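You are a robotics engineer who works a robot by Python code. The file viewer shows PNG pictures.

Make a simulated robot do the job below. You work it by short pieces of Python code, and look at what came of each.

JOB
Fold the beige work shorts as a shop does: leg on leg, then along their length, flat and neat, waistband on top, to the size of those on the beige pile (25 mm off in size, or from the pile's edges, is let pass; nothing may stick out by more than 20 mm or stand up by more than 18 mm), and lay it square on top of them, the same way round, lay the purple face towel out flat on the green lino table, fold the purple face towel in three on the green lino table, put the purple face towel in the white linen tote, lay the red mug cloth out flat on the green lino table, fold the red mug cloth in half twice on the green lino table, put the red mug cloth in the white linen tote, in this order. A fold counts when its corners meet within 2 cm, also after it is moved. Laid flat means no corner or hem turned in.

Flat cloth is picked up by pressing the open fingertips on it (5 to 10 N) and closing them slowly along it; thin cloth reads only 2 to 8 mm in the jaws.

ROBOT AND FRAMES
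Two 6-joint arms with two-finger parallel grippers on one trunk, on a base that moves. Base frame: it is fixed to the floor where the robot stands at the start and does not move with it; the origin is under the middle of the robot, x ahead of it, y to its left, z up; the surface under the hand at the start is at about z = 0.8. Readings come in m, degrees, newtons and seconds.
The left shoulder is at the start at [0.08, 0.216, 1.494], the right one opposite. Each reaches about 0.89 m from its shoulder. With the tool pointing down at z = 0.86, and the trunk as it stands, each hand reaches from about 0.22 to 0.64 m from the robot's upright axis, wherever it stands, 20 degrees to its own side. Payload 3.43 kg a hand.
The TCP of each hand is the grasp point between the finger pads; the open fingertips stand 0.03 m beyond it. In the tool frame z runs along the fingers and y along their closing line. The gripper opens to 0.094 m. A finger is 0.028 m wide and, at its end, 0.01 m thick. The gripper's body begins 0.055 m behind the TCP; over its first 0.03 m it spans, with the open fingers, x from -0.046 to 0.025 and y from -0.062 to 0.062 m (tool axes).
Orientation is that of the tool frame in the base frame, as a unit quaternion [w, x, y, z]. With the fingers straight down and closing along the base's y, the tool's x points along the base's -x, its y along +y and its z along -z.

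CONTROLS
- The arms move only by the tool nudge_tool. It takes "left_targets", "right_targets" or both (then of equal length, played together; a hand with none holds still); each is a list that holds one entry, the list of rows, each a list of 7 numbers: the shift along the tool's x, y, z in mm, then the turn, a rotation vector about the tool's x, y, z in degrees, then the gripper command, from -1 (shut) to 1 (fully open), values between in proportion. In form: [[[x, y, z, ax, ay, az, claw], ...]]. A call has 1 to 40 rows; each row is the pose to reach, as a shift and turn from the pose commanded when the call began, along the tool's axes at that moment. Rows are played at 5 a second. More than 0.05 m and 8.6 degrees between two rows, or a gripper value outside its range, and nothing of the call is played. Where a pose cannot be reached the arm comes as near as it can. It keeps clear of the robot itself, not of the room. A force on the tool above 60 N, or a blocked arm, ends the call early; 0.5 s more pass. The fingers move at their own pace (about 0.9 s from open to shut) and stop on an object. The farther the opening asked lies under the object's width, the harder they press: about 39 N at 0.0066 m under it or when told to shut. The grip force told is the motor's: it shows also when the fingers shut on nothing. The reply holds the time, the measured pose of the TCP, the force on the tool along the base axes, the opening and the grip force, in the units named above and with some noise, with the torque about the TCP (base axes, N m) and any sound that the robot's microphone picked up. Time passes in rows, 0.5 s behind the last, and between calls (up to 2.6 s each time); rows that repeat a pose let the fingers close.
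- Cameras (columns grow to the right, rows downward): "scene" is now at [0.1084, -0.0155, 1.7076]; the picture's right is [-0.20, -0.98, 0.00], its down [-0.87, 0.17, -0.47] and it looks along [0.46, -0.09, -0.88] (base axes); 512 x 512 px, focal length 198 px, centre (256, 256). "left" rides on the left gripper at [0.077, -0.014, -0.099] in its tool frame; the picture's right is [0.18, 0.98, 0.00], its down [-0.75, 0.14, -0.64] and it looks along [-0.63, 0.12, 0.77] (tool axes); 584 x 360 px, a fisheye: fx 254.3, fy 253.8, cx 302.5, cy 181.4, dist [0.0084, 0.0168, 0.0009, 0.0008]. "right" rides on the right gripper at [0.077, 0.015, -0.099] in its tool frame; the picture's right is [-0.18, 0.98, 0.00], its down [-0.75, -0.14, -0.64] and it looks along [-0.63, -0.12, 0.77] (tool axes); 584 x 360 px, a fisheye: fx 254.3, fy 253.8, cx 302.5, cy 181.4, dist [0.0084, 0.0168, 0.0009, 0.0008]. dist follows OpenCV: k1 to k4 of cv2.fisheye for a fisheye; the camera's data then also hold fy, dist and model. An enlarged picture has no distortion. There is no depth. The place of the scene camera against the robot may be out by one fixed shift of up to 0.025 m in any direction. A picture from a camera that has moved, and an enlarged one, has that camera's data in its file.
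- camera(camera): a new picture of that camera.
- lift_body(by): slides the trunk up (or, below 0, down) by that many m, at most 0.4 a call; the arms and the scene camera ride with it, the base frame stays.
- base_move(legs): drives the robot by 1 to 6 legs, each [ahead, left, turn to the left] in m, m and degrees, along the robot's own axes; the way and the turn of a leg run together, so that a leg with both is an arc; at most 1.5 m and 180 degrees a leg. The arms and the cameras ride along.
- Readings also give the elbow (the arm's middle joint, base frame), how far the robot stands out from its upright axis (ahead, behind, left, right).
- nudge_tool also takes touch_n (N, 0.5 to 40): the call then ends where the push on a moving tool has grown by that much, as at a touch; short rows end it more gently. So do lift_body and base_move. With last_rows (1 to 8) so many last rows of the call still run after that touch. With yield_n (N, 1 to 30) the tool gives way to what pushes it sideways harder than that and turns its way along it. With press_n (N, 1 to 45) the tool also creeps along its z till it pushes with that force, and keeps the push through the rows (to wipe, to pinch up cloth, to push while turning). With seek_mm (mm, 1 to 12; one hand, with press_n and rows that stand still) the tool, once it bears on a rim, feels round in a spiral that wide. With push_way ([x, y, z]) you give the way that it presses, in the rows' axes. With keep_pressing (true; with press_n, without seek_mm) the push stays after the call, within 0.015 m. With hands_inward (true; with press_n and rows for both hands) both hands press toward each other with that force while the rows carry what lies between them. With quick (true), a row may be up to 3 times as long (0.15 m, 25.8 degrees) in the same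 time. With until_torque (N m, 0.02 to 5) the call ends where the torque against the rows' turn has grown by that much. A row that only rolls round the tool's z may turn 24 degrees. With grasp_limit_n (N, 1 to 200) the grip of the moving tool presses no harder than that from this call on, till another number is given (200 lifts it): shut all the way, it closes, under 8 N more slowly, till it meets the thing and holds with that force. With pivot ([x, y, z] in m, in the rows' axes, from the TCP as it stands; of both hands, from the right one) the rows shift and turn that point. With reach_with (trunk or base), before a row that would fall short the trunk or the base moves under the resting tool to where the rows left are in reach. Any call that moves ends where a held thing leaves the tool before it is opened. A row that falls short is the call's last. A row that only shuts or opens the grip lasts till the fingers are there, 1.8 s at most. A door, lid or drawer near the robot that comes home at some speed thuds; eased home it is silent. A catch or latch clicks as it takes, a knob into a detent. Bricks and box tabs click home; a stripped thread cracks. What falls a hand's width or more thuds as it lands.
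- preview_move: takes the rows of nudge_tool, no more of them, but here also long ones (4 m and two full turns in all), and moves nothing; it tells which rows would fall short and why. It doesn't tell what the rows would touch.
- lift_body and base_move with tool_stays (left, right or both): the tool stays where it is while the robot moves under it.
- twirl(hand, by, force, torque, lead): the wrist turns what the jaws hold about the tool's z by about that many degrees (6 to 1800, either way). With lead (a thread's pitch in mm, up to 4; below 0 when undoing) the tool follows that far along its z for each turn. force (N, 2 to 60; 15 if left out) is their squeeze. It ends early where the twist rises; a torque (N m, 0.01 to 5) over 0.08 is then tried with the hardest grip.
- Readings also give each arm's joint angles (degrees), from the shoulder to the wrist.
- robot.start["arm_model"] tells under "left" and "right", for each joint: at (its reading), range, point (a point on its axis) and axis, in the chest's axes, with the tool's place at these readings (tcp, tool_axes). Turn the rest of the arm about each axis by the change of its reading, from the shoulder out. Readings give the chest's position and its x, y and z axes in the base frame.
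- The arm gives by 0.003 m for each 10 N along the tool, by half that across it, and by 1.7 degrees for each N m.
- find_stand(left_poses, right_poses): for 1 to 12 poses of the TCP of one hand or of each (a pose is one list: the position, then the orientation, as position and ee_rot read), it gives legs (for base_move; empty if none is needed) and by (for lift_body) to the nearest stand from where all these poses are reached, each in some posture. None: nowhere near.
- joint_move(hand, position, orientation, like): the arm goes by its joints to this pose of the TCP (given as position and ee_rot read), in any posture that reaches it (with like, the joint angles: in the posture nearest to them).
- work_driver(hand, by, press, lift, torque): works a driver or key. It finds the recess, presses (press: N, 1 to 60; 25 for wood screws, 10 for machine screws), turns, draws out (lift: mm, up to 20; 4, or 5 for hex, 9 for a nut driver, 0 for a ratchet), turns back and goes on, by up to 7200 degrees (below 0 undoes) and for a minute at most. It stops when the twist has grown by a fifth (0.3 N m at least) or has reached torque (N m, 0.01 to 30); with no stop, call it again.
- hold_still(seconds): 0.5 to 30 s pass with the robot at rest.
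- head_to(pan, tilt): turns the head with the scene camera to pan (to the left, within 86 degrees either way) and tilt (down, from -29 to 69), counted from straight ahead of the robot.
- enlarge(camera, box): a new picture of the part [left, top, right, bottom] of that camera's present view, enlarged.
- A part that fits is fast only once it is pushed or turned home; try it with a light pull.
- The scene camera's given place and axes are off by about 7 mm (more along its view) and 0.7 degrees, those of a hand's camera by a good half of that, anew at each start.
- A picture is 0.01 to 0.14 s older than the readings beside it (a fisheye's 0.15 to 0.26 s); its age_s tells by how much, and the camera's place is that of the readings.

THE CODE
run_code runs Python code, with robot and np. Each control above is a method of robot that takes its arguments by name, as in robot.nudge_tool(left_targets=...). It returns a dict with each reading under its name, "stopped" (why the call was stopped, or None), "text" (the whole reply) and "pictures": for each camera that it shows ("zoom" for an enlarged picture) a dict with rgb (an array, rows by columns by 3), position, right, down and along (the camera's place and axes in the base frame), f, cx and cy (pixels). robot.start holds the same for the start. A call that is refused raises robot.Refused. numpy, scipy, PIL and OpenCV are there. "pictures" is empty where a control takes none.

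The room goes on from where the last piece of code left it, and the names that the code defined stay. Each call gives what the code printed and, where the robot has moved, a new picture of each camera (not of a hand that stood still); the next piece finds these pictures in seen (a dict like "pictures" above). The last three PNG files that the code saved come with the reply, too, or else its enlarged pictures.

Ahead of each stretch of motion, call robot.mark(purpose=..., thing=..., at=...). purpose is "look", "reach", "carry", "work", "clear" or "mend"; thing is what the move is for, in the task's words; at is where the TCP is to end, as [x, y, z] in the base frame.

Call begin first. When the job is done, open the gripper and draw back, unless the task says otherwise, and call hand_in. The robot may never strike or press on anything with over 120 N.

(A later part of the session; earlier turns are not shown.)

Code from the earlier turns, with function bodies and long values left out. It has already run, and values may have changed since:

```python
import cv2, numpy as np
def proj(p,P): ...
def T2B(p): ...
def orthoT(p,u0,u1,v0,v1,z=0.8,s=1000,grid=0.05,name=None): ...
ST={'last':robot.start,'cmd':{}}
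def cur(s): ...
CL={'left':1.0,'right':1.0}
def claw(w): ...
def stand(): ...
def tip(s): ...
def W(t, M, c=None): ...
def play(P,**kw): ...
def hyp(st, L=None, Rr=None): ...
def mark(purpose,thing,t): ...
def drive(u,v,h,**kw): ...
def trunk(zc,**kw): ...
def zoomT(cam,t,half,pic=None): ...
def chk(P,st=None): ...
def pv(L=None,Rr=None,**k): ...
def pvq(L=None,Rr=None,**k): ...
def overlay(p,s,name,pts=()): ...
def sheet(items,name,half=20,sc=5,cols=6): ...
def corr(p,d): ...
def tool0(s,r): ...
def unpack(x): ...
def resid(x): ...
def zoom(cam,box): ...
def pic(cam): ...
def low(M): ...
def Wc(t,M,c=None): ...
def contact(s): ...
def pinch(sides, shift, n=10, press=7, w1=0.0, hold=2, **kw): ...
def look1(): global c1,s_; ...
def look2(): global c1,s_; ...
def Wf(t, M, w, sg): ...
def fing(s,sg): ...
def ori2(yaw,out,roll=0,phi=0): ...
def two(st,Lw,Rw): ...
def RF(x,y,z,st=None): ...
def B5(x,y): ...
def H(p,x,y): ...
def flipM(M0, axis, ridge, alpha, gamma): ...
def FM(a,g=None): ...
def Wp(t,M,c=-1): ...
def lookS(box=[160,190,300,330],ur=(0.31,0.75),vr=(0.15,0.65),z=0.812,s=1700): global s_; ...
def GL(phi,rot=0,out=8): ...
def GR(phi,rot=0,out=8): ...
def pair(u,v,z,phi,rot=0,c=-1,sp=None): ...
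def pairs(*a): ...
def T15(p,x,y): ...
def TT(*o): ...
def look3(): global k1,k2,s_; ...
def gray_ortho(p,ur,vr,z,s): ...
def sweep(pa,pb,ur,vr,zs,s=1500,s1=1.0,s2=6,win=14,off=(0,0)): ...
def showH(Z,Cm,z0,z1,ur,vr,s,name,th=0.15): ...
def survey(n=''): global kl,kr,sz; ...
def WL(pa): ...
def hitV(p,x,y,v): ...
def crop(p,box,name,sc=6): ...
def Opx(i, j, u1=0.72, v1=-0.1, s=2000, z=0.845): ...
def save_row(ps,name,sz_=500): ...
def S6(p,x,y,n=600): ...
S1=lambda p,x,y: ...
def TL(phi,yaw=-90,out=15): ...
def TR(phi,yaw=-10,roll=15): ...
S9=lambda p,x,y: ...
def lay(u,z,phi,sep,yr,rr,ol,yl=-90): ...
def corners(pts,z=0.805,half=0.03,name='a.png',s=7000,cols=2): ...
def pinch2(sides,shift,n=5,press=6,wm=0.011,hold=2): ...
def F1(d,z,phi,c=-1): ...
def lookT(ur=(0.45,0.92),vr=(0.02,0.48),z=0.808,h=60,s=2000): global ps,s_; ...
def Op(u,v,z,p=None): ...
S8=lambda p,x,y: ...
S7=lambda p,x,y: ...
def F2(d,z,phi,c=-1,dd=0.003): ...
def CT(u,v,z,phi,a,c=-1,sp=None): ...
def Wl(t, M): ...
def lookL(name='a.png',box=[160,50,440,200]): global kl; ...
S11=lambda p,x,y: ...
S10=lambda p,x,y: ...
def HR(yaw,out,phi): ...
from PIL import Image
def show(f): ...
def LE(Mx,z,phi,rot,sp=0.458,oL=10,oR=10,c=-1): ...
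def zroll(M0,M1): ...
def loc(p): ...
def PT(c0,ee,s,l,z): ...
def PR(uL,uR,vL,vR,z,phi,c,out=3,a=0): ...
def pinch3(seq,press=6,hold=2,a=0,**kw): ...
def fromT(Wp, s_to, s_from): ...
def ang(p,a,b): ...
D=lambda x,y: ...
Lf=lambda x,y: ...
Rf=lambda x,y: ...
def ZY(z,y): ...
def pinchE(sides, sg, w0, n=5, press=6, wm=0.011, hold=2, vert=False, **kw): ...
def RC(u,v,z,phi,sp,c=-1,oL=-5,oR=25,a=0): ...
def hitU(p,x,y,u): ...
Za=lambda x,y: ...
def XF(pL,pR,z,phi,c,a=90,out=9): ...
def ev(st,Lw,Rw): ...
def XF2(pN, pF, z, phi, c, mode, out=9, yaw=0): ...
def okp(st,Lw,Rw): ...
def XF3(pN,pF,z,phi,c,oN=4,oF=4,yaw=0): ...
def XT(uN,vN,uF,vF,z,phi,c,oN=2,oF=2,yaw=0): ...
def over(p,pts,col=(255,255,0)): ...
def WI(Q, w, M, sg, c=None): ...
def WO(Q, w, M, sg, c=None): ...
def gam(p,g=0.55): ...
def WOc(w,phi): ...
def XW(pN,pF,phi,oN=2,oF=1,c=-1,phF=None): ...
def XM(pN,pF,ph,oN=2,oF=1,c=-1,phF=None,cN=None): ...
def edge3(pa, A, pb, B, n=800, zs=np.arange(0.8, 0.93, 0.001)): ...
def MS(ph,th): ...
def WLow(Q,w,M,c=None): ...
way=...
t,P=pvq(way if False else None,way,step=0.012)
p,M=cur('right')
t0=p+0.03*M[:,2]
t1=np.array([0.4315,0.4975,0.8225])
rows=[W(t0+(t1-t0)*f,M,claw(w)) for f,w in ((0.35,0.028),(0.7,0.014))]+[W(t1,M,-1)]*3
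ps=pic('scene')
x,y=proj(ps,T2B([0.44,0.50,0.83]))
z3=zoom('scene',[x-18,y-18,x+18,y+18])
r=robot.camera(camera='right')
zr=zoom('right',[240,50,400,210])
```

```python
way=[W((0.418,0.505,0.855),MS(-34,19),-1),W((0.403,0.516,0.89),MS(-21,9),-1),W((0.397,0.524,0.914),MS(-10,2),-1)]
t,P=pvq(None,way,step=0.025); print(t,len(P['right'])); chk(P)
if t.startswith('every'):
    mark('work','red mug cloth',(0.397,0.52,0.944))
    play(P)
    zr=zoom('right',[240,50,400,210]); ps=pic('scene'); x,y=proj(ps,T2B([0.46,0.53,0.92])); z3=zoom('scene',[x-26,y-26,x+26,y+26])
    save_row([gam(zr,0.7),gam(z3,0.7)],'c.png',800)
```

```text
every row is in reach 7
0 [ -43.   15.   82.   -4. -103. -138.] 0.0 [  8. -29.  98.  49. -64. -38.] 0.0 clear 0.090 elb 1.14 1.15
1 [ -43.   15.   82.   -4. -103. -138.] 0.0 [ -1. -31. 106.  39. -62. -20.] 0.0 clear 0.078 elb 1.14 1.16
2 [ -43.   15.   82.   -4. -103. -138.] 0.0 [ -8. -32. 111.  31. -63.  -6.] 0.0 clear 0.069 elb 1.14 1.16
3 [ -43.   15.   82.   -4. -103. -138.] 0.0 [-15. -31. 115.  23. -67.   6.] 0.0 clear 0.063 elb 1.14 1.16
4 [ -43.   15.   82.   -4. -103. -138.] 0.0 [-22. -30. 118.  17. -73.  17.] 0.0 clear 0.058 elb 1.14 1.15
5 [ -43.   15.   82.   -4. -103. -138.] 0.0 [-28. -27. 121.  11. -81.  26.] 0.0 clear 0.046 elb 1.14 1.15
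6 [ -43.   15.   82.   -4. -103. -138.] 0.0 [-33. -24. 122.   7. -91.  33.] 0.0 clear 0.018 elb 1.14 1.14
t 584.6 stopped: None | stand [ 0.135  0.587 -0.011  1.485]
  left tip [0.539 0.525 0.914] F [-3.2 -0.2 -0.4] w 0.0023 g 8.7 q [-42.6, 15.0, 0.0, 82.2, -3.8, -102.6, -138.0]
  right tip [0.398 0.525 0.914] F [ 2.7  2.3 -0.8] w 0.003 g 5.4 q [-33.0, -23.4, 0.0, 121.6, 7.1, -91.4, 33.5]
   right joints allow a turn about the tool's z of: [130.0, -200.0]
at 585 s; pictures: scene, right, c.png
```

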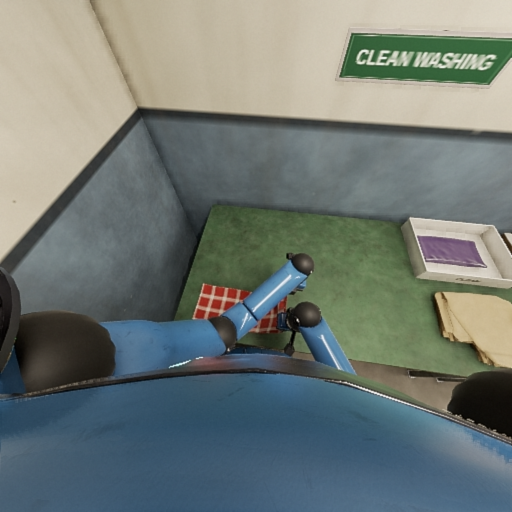

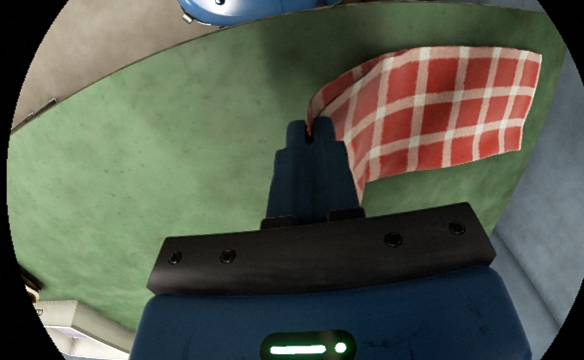

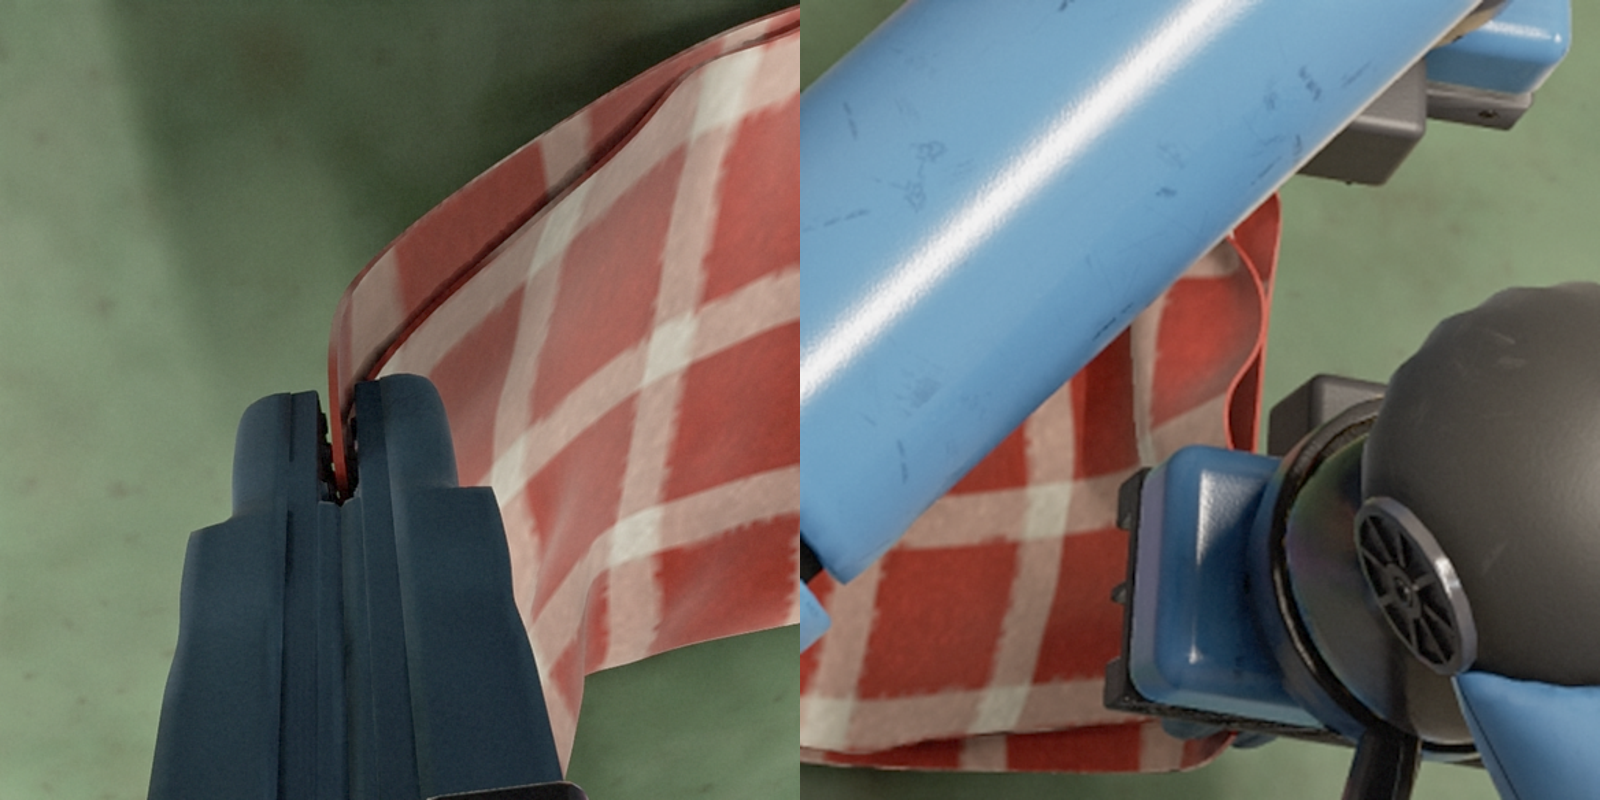

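```python
p,M=cur('right')
rows=[(p+np.array([-d,0,0]),M,-1) for d in (0.003,0.006)]
mark('work','red mug cloth',rows[-1][0])
play({'right':rows},grasp_limit_n=1.5)
zr=zoom('right',[240,50,400,210]); ps=pic('scene'); x,y=proj(ps,T2B([0.46,0.53,0.92])); z3=zoom('scene',[x-26,y-26,x+26,y+26]); zl=zoom('left',[240,50,400,210])
save_row([gam(zr,0.7),gam(z3,0.7),gam(zl,0.7)],'c.png',640)
```

```text
t 585.5 stopped: None | stand [ 0.135  0.586 -0.011  1.485]
  left tip [0.539 0.524 0.914] F [-5.5 -0.8 -1.5] w 0.0023 g 8.8 q [-42.6, 15.1, 0.0, 82.1, -3.7, -102.7, -138.0]
  right tip [0.391 0.524 0.914] F [4.6 1.3 1.3] w 0.0033 g 4.0 q [-34.1, -24.4, 0.0, 122.1, 6.9, -90.8, 34.6]
   right joints allow a turn about the tool's z of: [130.0, -200.0]
at 586 s; pictures: scene, right, c.png
```

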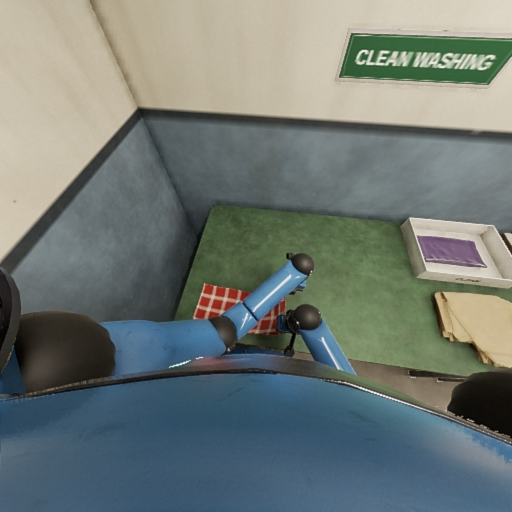

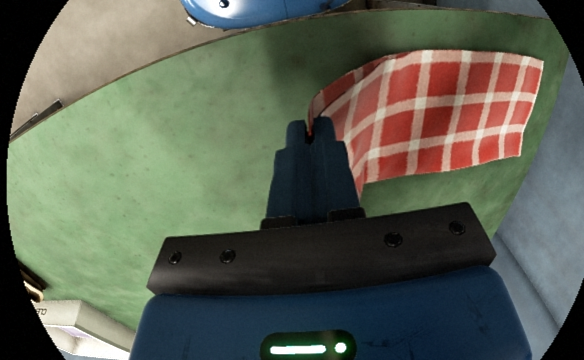

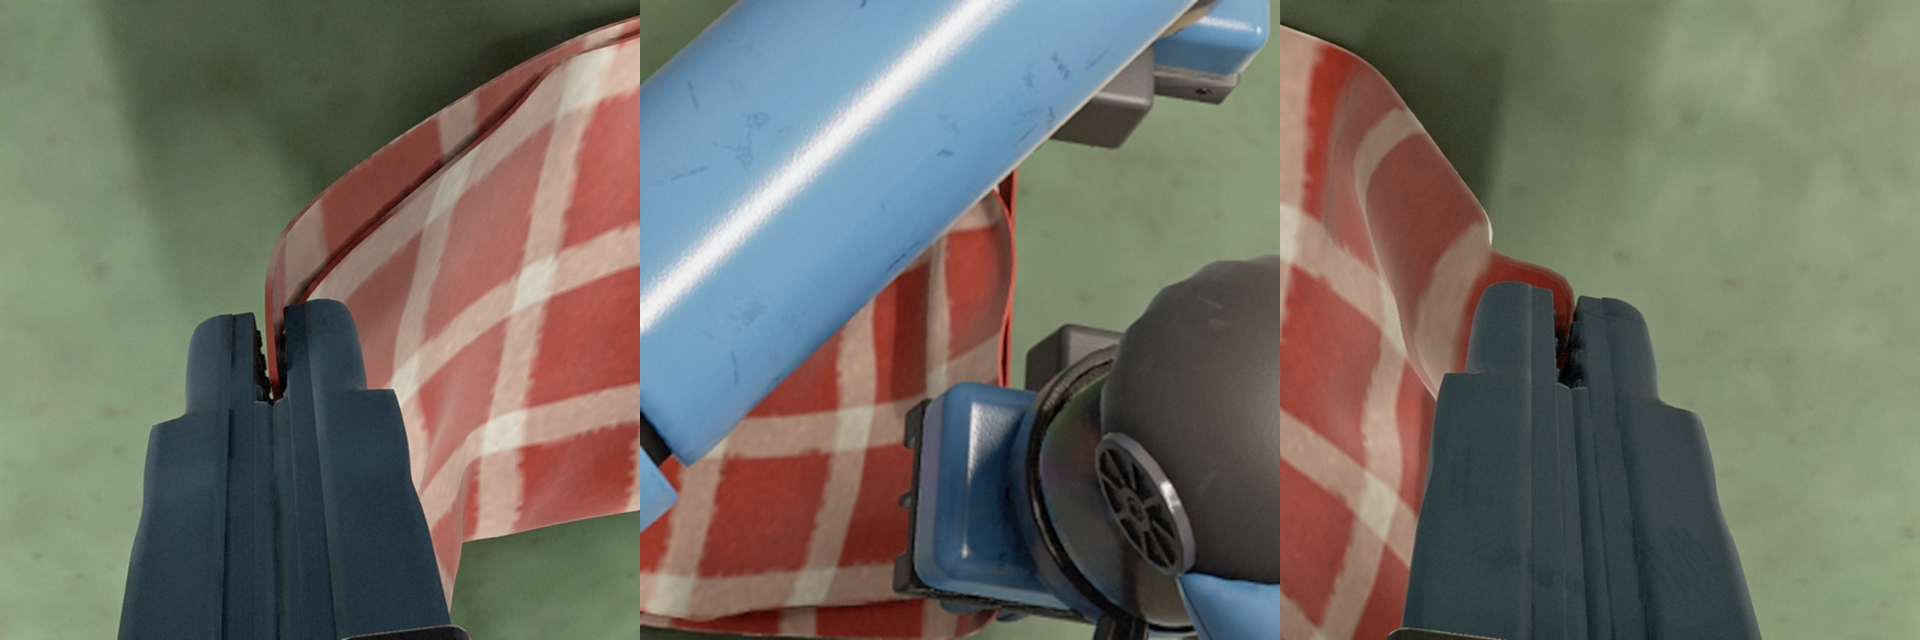

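```python
p,M=cur('right')
rows=[(p+np.array([-d,0,0]),M,-1) for d in (0.0025,0.005)]
mark('work','red mug cloth',rows[-1][0])
play({'right':rows},grasp_limit_n=1.0)
zr=zoom('right',[240,50,400,210]); ps=pic('scene'); x,y=proj(ps,T2B([0.46,0.53,0.92])); z3=zoom('scene',[x-26,y-26,x+26,y+26]); zl=zoom('left',[240,50,400,210])
save_row([gam(zr,0.7),gam(z3,0.7),gam(zl,0.7)],'c.png',640)
```

```text
t 586.3 stopped: None | stand [ 0.135  0.587 -0.011  1.485]
  left tip [0.539 0.524 0.914] F [-6.3 -0.7 -1.4] w 0.0023 g 9.3 q [-42.6, 15.1, 0.0, 82.1, -3.6, -102.8, -138.0]
  right tip [0.387 0.524 0.914] F [4.9 2.8 0. ] w 0.0033 g 3.1 q [-34.3, -25.1, 0.0, 122.5, 7.2, -90.2, 34.9]
   right joints allow a turn about the tool's z of: [130.0, -200.0]
at 586 s; pictures: scene, right, c.png
```

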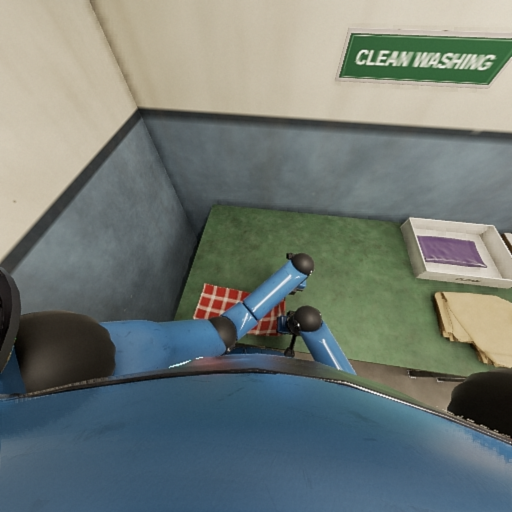

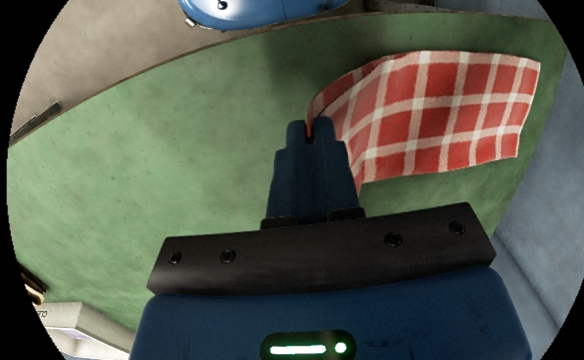

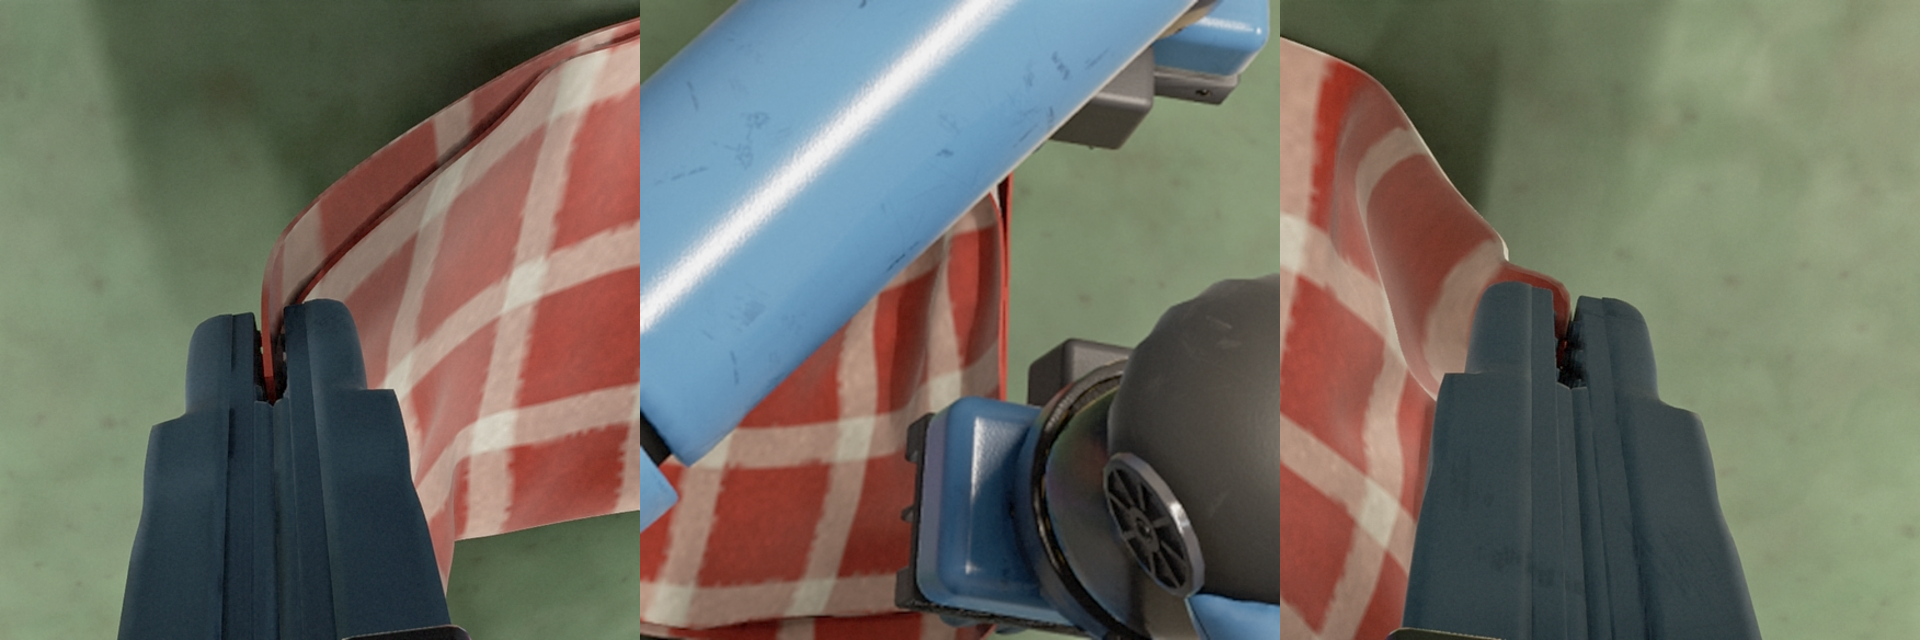

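```python
zr=zoom('right',[350,20,570,200]); orthoT(zr,0.34,0.62,0.56,0.96,0.803,s=2400,grid=0.02,name='a.png')
```

```text
at 586 s; pictures: a.png
```

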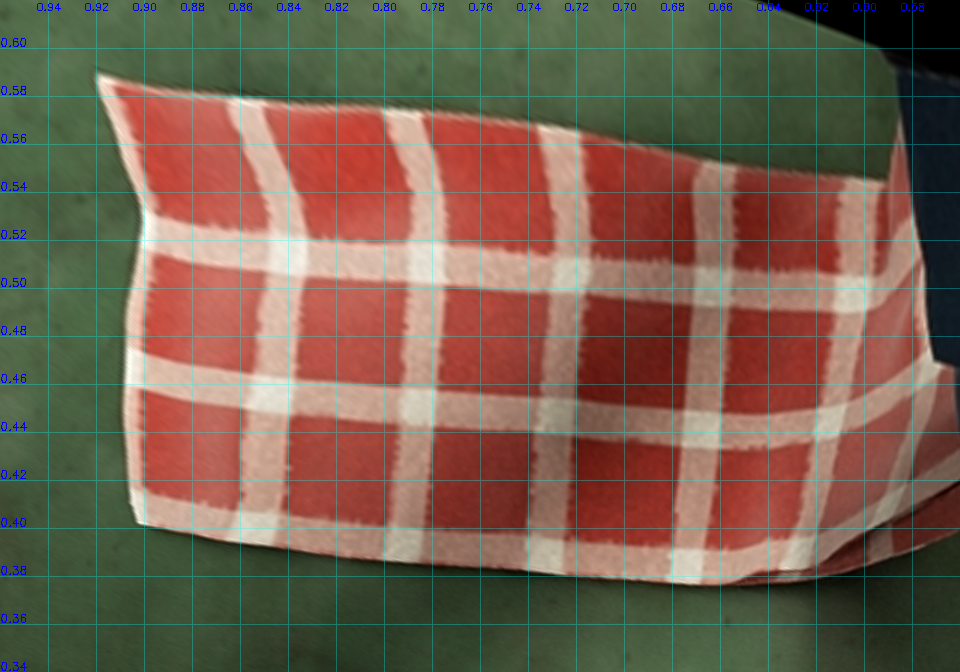

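```python
import inspect
print(tip('left'),tip('right'),stand())
```

```text
[0.539 0.524 0.914] [0.387 0.524 0.914] [ 0.135  0.587 -0.011  1.485]
at 586 s; pictures: none, as the robot has not moved
```

```python
ps=pic('scene'); pl=pic('left'); pr=pic('right')
x,y=proj(ps,T2B([0.47,0.65,0.84]))
s_=zoom('scene',[x-85,y-85,x+85,y+85])
Image.fromarray(s_['rgb']).resize((900,900),Image.BICUBIC).save('a.png')
Image.fromarray(np.vstack([gam(pl,0.7)['rgb'] if isinstance(gam(pl,0.7),dict) else gam(pl,0.7),gam(pr,0.7)['rgb'] if isinstance(gam(pr,0.7),dict) else gam(pr,0.7)])).resize((876,1080),Image.BICUBIC).save('b.png')
print(ST['last']['text'])
```

```text
clock: 586.3
left_position: [0.6824, 0.3108, 0.944]
left_ee_rot: [-0.058, 0.984, -0.168, -0.005]
left_force: [-6.2, 1.4, -1.4]
left_ft_torque: [0.25, -0.41, -0.12]
left_gripper_width: 0.0023
left_grip_force: 9.3
left_joint angles: [-42.6, 15.1, 0.0, 82.1, -3.6, -102.8, -138.0]
left_elbow: [0.531, 0.57, 1.145]
right_position: [0.5375, 0.3604, 0.944]
right_ee_rot: [0.031, 0.17, 0.981, 0.084]
right_force: [5.6, 1.0, 0.0]
right_ft_torque: [-0.17, 0.09, 0.06]
right_gripper_width: 0.0033
right_grip_force: 3.1
right_joint angles: [-34.3, -25.1, 0.0, 122.5, 7.2, -90.2, 34.9]
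right_elbow: [0.21, 0.247, 1.141]
right joints allow a turn about the tool's z of: [130.0, -200.0]
trunk travel left (down, up): [-0.817, 0.023]
robot x, y, heading: [0.3221, 0.508, -19.3]
stands out: [0.51, 0.37, 0.37, 0.37]
chest position: [0.3228, 0.5079, 1.4851]
chest axes: [[0.9426, -0.334, -0.0001], [0.334, 0.9426, 0.0001], [0.0001, -0.0001, 1.0]]
head pan, tilt: [8.0, 60.0]
at 586 s; pictures: a.png, b.png
```

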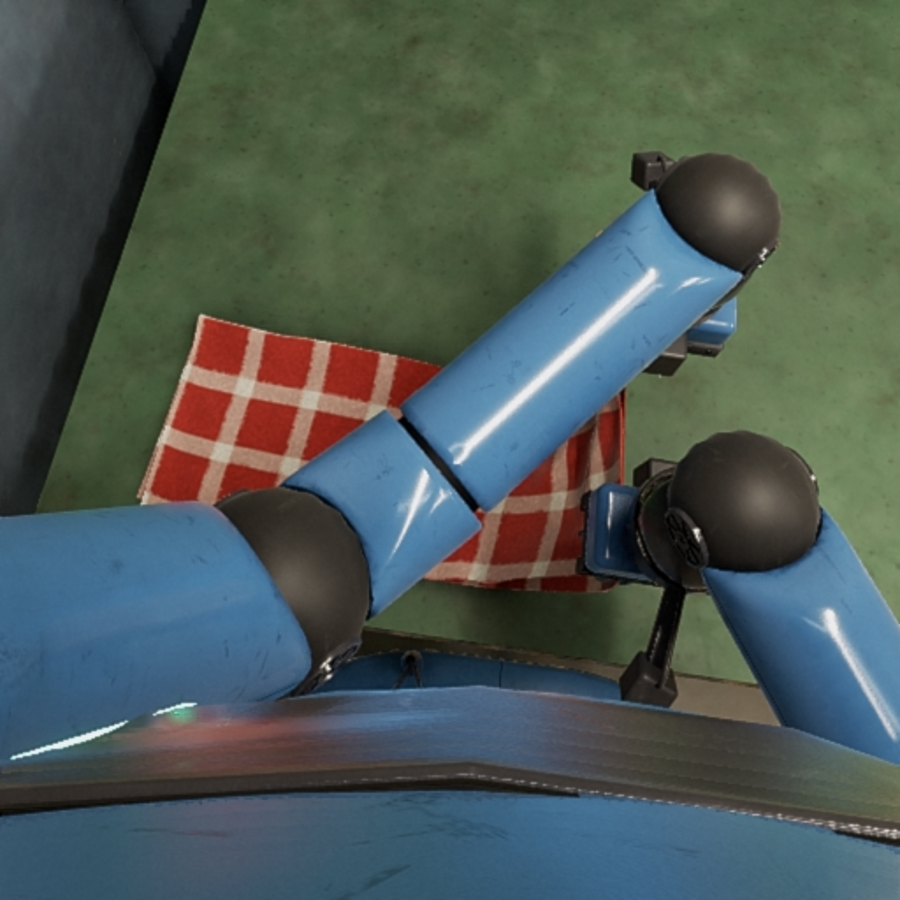

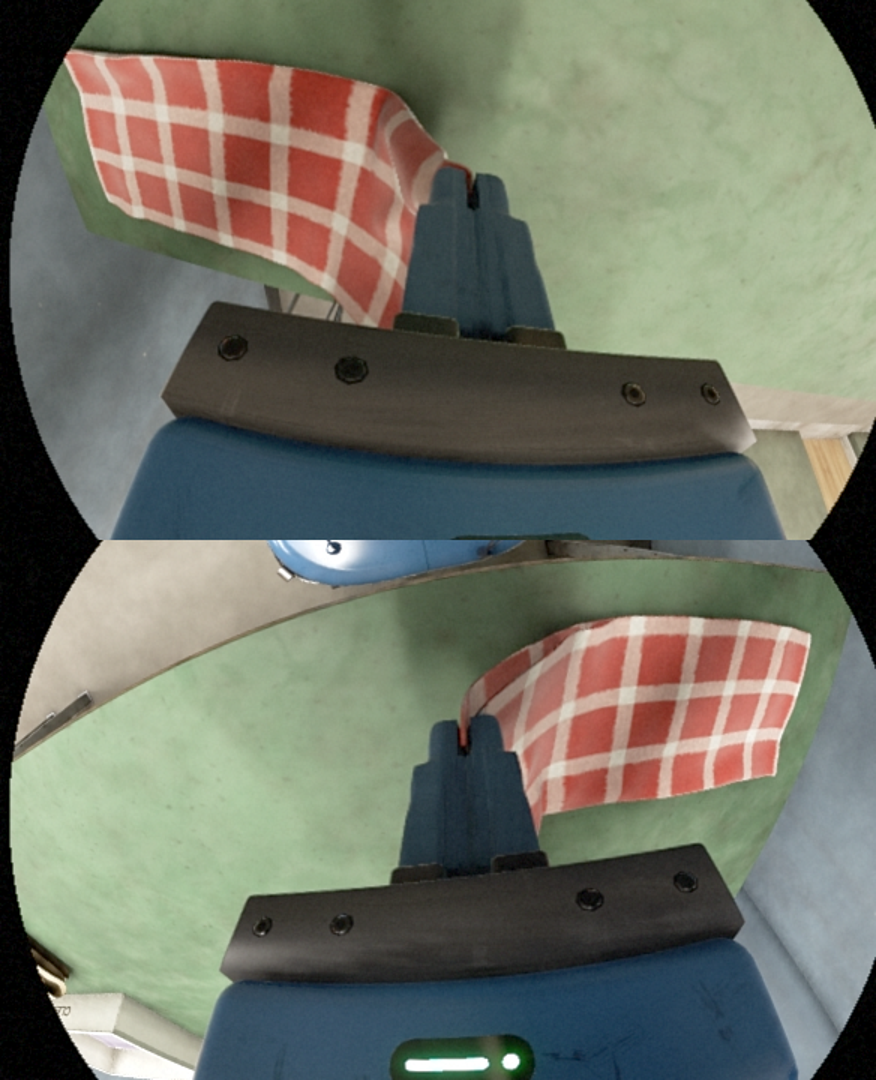

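```python
x,y=proj(pr,T2B(tip('right'))); z1=zoom('right',[x-45,y-55,x+45,y+35])
x,y=proj(pl,T2B(tip('left'))); z2=zoom('left',[x-45,y-55,x+45,y+35])
save_row([gam(z1,0.6),gam(z2,0.6)],'a.png',700)
x,y=proj(ps,T2B([0.46,0.524,0.92])); z3=zoom('scene',[x-35,y-35,x+35,y+35])
save_row([gam(z3,0.7)],'b.png',900)
```

```text
at 586 s; pictures: a.png, b.png
```

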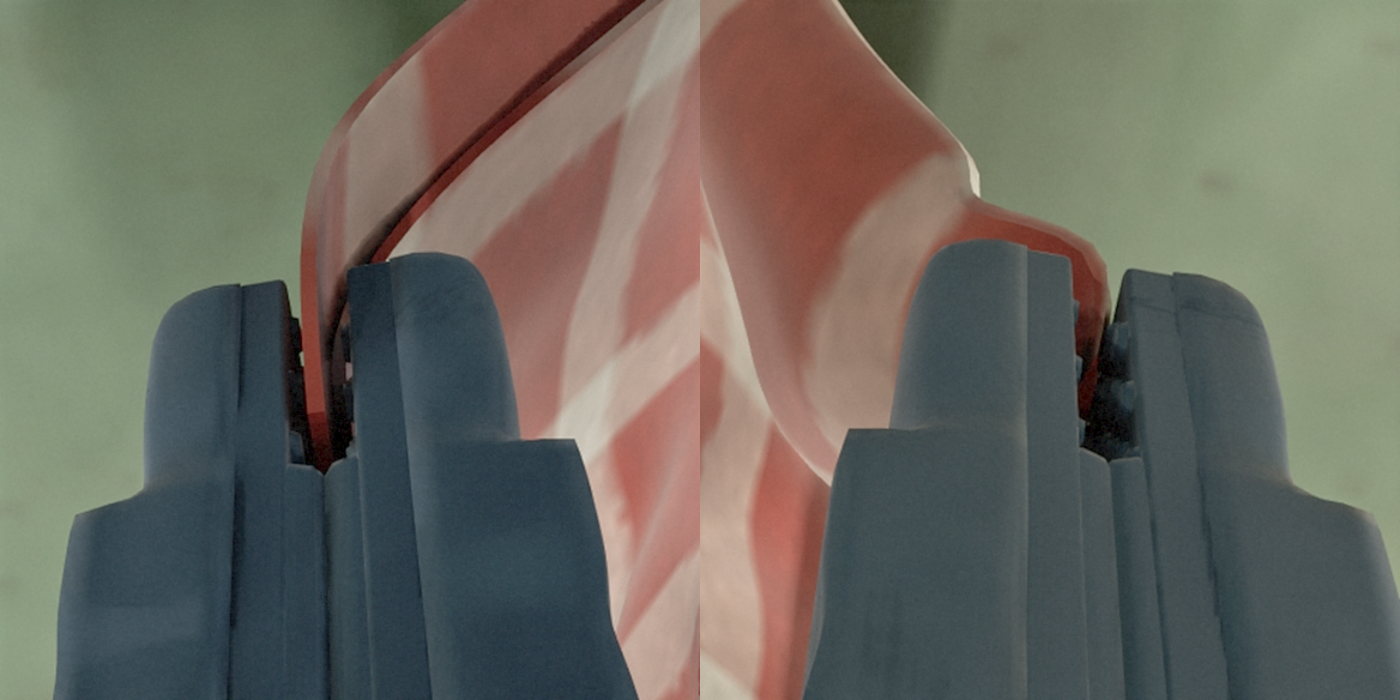

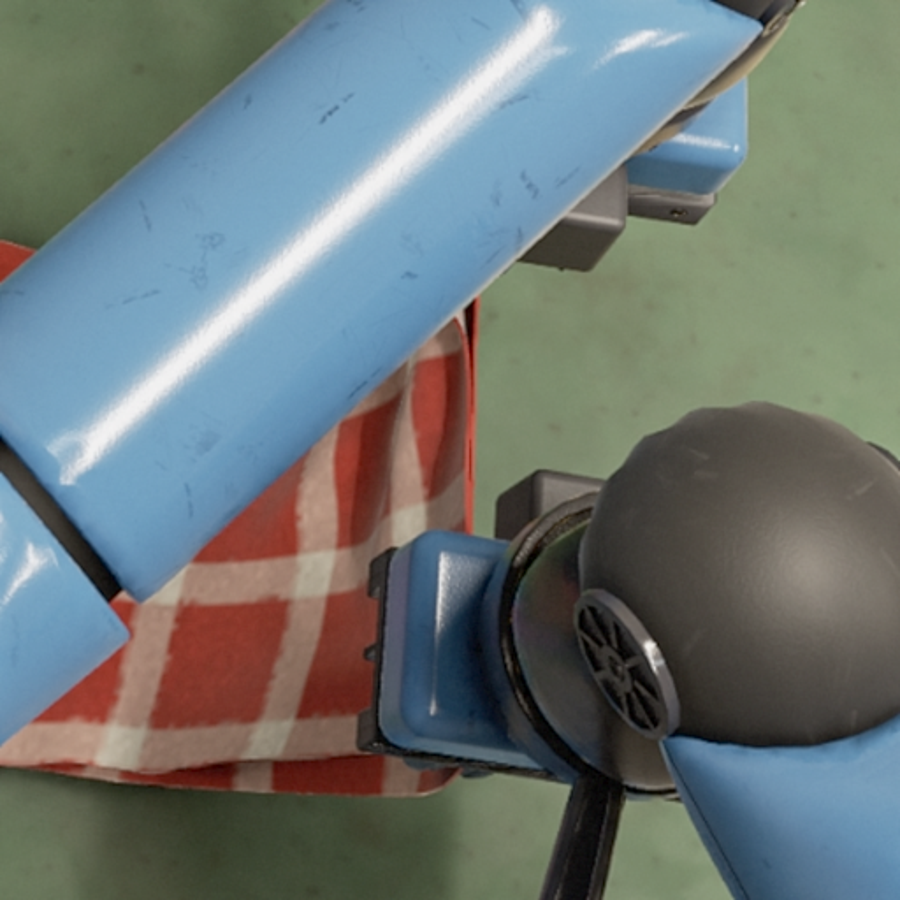

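```python
ML=cur('left')[1]; MR=cur('right')[1]
Lw=[W((0.539,0.496,0.86),ML,-1),W((0.539,0.483,0.828),ML,-1),W((0.539,0.476,0.811),ML,-1)]
Rw=[W((0.387,0.496,0.86),MR,-1),W((0.387,0.483,0.828),MR,-1),W((0.387,0.476,0.8075),MR,-1)]
t,P=pvq(Lw,Rw,step=0.02); print(t,len(P['left'])); print(CL)
chk(P)
```

```text
every row is in reach 8
{'left': -1.0, 'right': -1}
0 [ -43.   16.   79.   -3. -100. -137.] 0.0 [-33. -26. 120.   7. -88.  33.] 0.0 clear 0.028 elb 1.15 1.14
1 [ -44.   17.   75.   -3.  -97. -136.] 0.0 [-31. -26. 118.   8. -85.  31.] 0.0 clear 0.030 elb 1.15 1.14
2 [ -44.   18.   71.   -3.  -94. -136.] 0.0 [-29. -27. 116.   8. -83.  28.] 0.0 clear 0.032 elb 1.15 1.14
3 [ -45.   19.   66.   -3.  -91. -135.] 0.0 [-27. -27. 114.   8. -81.  26.] 0.0 clear 0.034 elb 1.16 1.15
4 [ -46.   21.   61.   -3.  -87. -134.] 0.0 [-25. -27. 111.   8. -78.  24.] 0.0 clear 0.037 elb 1.16 1.14
5 [ -46.   23.   55.   -3.  -83. -133.] 0.0 [-23. -27. 108.   9. -76.  22.] 0.0 clear 0.039 elb 1.17 1.14
6 [ -46.   24.   51.   -3.  -81. -133.] 0.0 [-22. -26. 106.   9. -74.  20.] 0.0 clear 0.041 elb 1.17 1.14
7 [ -47.   26.   47.   -3.  -78. -132.] 0.0 [-21. -26. 104.   9. -72.  19.] 0.0 clear 0.042 elb 1.17 1.14
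at 586 s; pictures: scene
```

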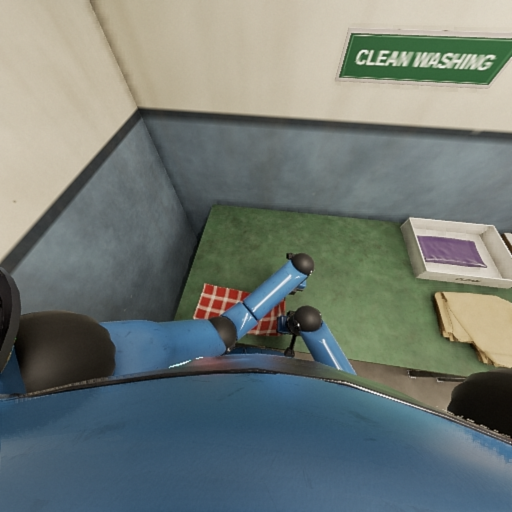

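```python
mark('mend','red mug cloth',(0.387,0.476,0.837))
r=play(P)
pl=pic('left'); pr=pic('right')
x,y=proj(pr,T2B(tip('right'))); z1=zoom('right',[x-45,y-55,x+45,y+35])
x,y=proj(pl,T2B(tip('left'))); z2=zoom('left',[x-45,y-55,x+45,y+35])
save_row([gam(z1,0.6),gam(z2,0.6)],'a.png',700)
```

```text
t 588.9 stopped: None | stand [ 0.134  0.587 -0.011  1.485]
  left tip [0.538 0.477 0.81 ] F [-3.4 -2.4  6.7] w 0.0026 g 10.1 q [-46.8, 25.6, 0.0, 46.9, -3.3, -78.2, -132.3]
  right tip [0.387 0.476 0.81 ] F [4.5 1.9 3.3] w 0.0036 g 3.5 q [-21.6, -26.1, 0.0, 104.1, 8.9, -72.5, 19.4]
   left joints allow a turn about the tool's z of: [40.0, -300.0] / right joints allow a turn about the tool's z of: [150.0, -190.0]
at 589 s; pictures: scene, right, left, a.png
```

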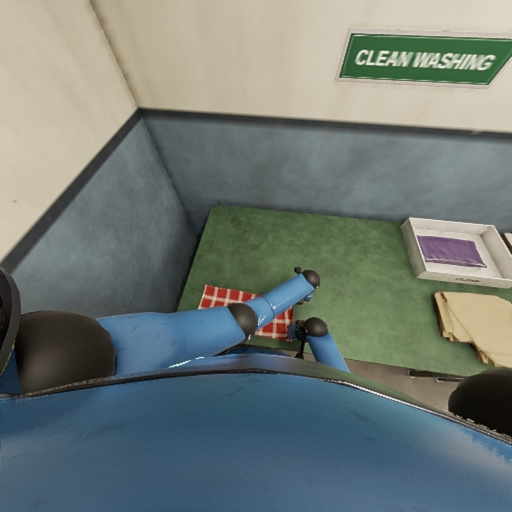

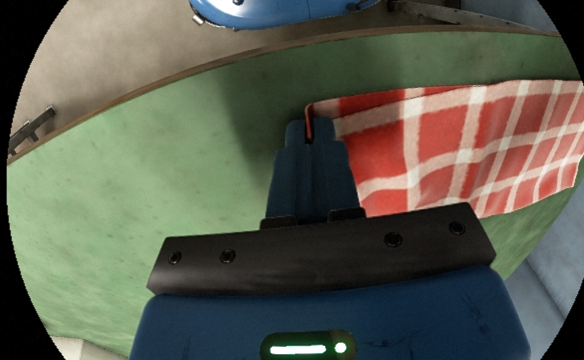

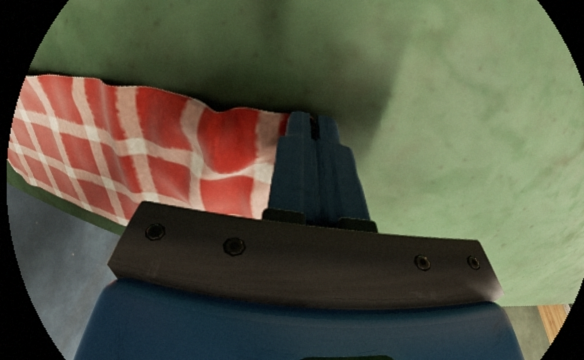

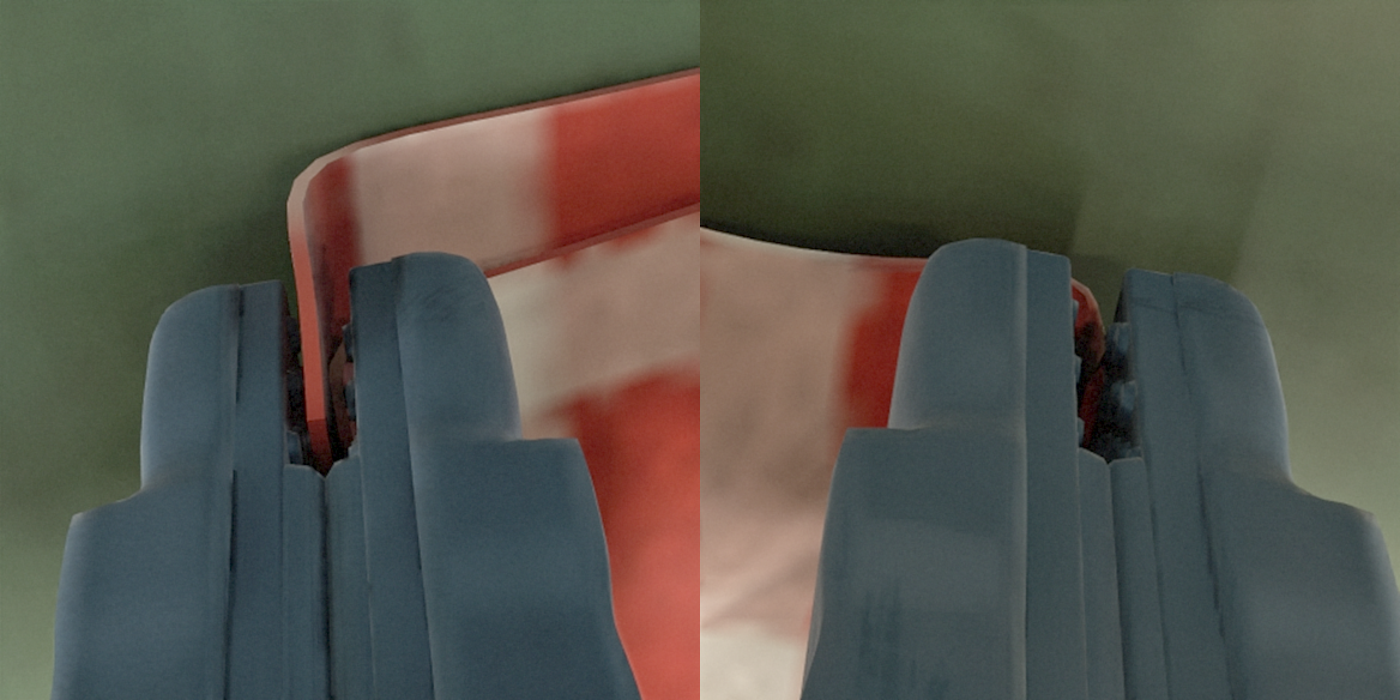

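```python
Rw=[W((0.387,0.476,0.8105),MR,claw(0.0085))]
t,P=pvq(None,Rw); P['right']+= [W((0.3875,0.476,0.8105),MR,claw(0.0085))]*2
r=play(P,grasp_limit_n=200)
pr=pic('right')
x,y=proj(pr,T2B(tip('right'))); z1=zoom('right',[x-45,y-55,x+45,y+35]); z2=zoom('right',[x-30,y-80,x+150,y+100])
save_row([gam(z1,0.6),gam(z2,0.6)],'a.png',700)
```

```text
t 589.5 stopped: None | stand [ 0.134  0.587 -0.011  1.485]
  left tip [0.538 0.478 0.809] F [-1.2 -2.   0.9] w 0.0023 g 8.9 q [-46.7, 25.6, 0.0, 46.7, -3.4, -77.9, -132.3]
  right tip [0.387 0.476 0.811] F [0.7 0.7 1.3] w 0.0069 g 0.3 q [-21.4, -25.9, 0.0, 104.2, 9.0, -73.3, 19.3]
   right joints allow a turn about the tool's z of: [150.0, -190.0]
at 590 s; pictures: scene, right, a.png
```

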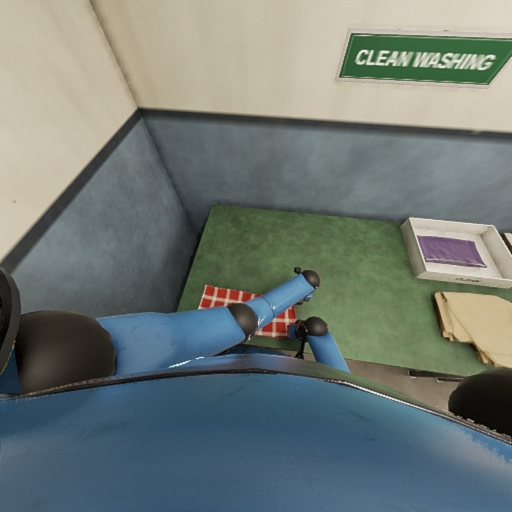

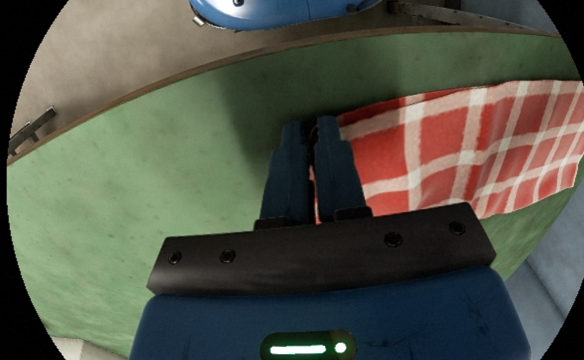

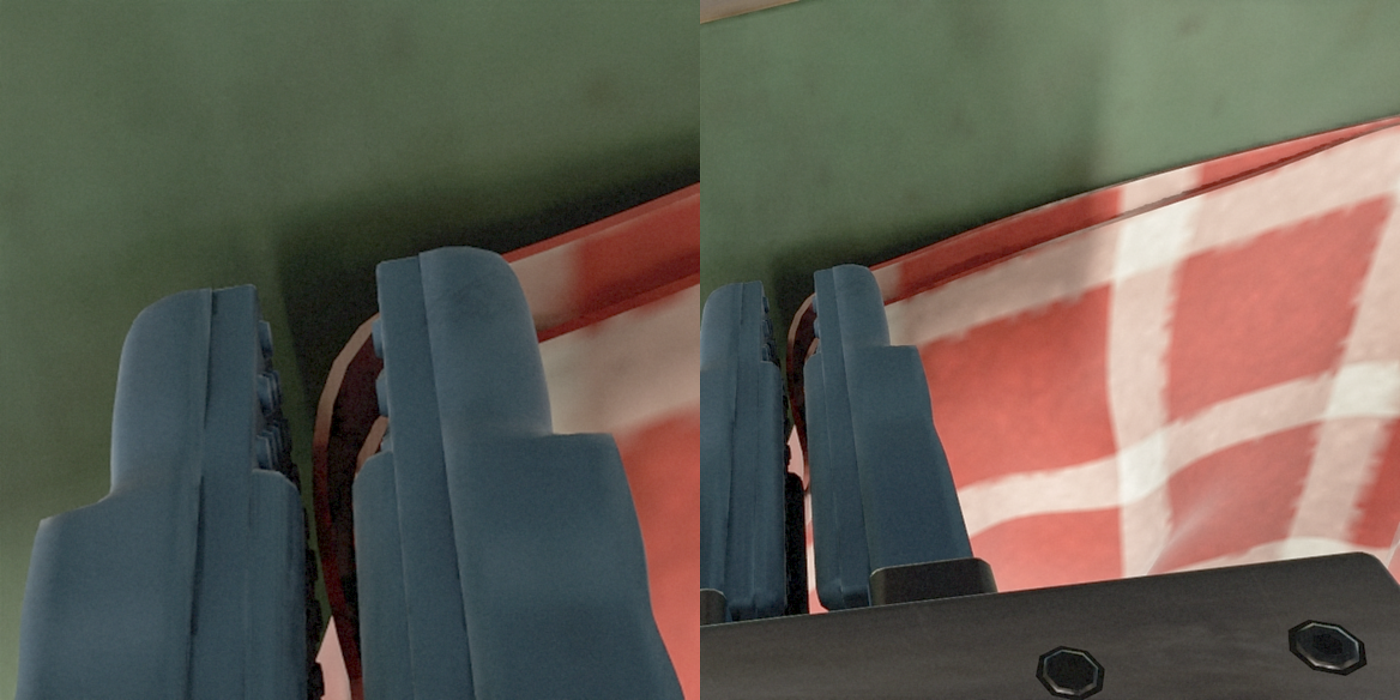

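```python
pr=pic('right'); ps=pic('scene')
x,y=proj(pr,T2B(tip('right'))); z1=zoom('right',[x-35,y-30,x+45,y+50]); z2=zoom('right',[x-30,y-80,x+150,y+100])
save_row([gam(z1,0.45)],'a.png',1000)
orthoT(z2,0.36,0.46,0.46,0.62,0.803,s=6000,grid=0.01,name='b.png')
print(robot.camera(camera='right')['text'][:300])
```

```text
taken
at 590 s; pictures: a.png, b.png
```

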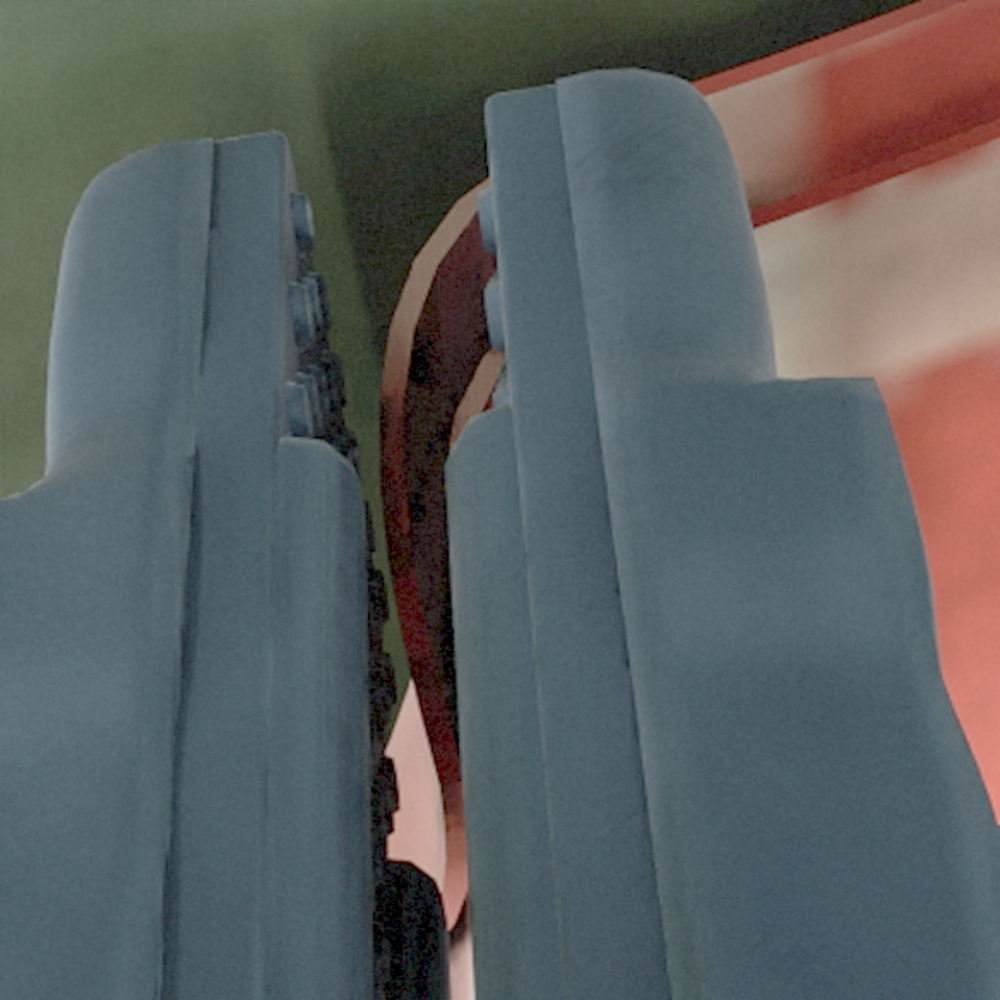

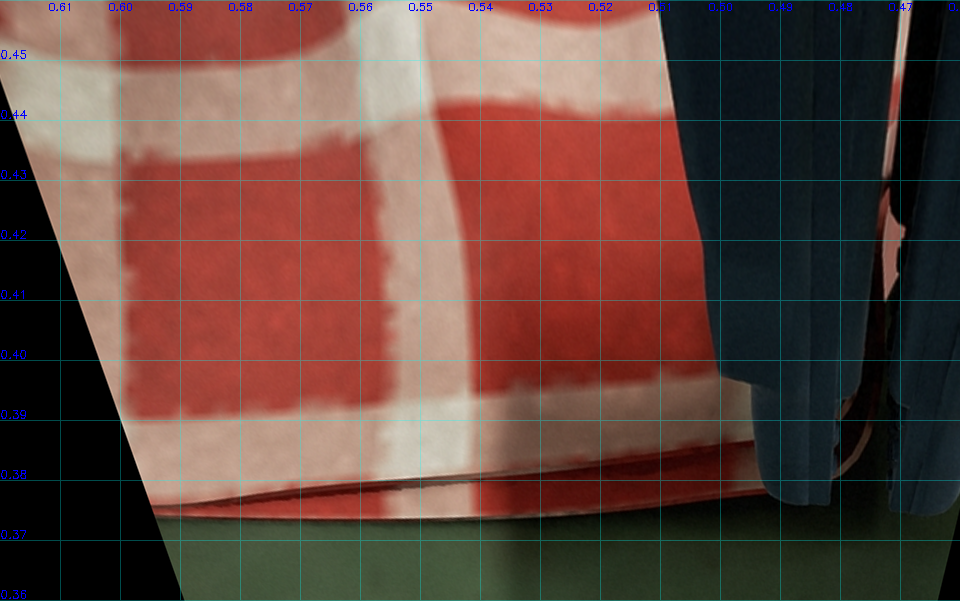

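```python
mark('mend','red mug cloth',(0.396,0.471,0.84))
Rw=[W((0.392,0.4765,0.8105),MR,claw(0.0085)),W((0.3965,0.4765,0.810),MR,claw(0.0085)),W((0.397,0.4765,0.810),MR,-1)]
t,P=pvq(None,Rw); P['right']+=[P['right'][-1]]*2
r=play(P)
pr=pic('right')
x,y=proj(pr,T2B(tip('right'))); z1=zoom('right',[x-45,y-55,x+45,y+35]); z2=zoom('right',[x-30,y-80,x+150,y+100])
save_row([gam(z1,0.5),gam(z2,0.6)],'a.png',700)
```

```text
t 591.1 stopped: None | stand [ 0.135  0.586 -0.011  1.485]
  left tip [0.538 0.478 0.809] F [-1.1 -2.   0.9] w 0.0023 g 9.2 q [-46.7, 25.5, 0.0, 46.8, -3.4, -77.9, -132.3]
  right tip [0.396 0.476 0.81 ] F [0.4 0.3 0.7] w 0.0056 g 39.3 q [-20.5, -24.6, 0.0, 103.3, 9.1, -74.0, 18.4]
   right joints allow a turn about the tool's z of: [150.0, -190.0]
at 591 s; pictures: scene, right, a.png
```

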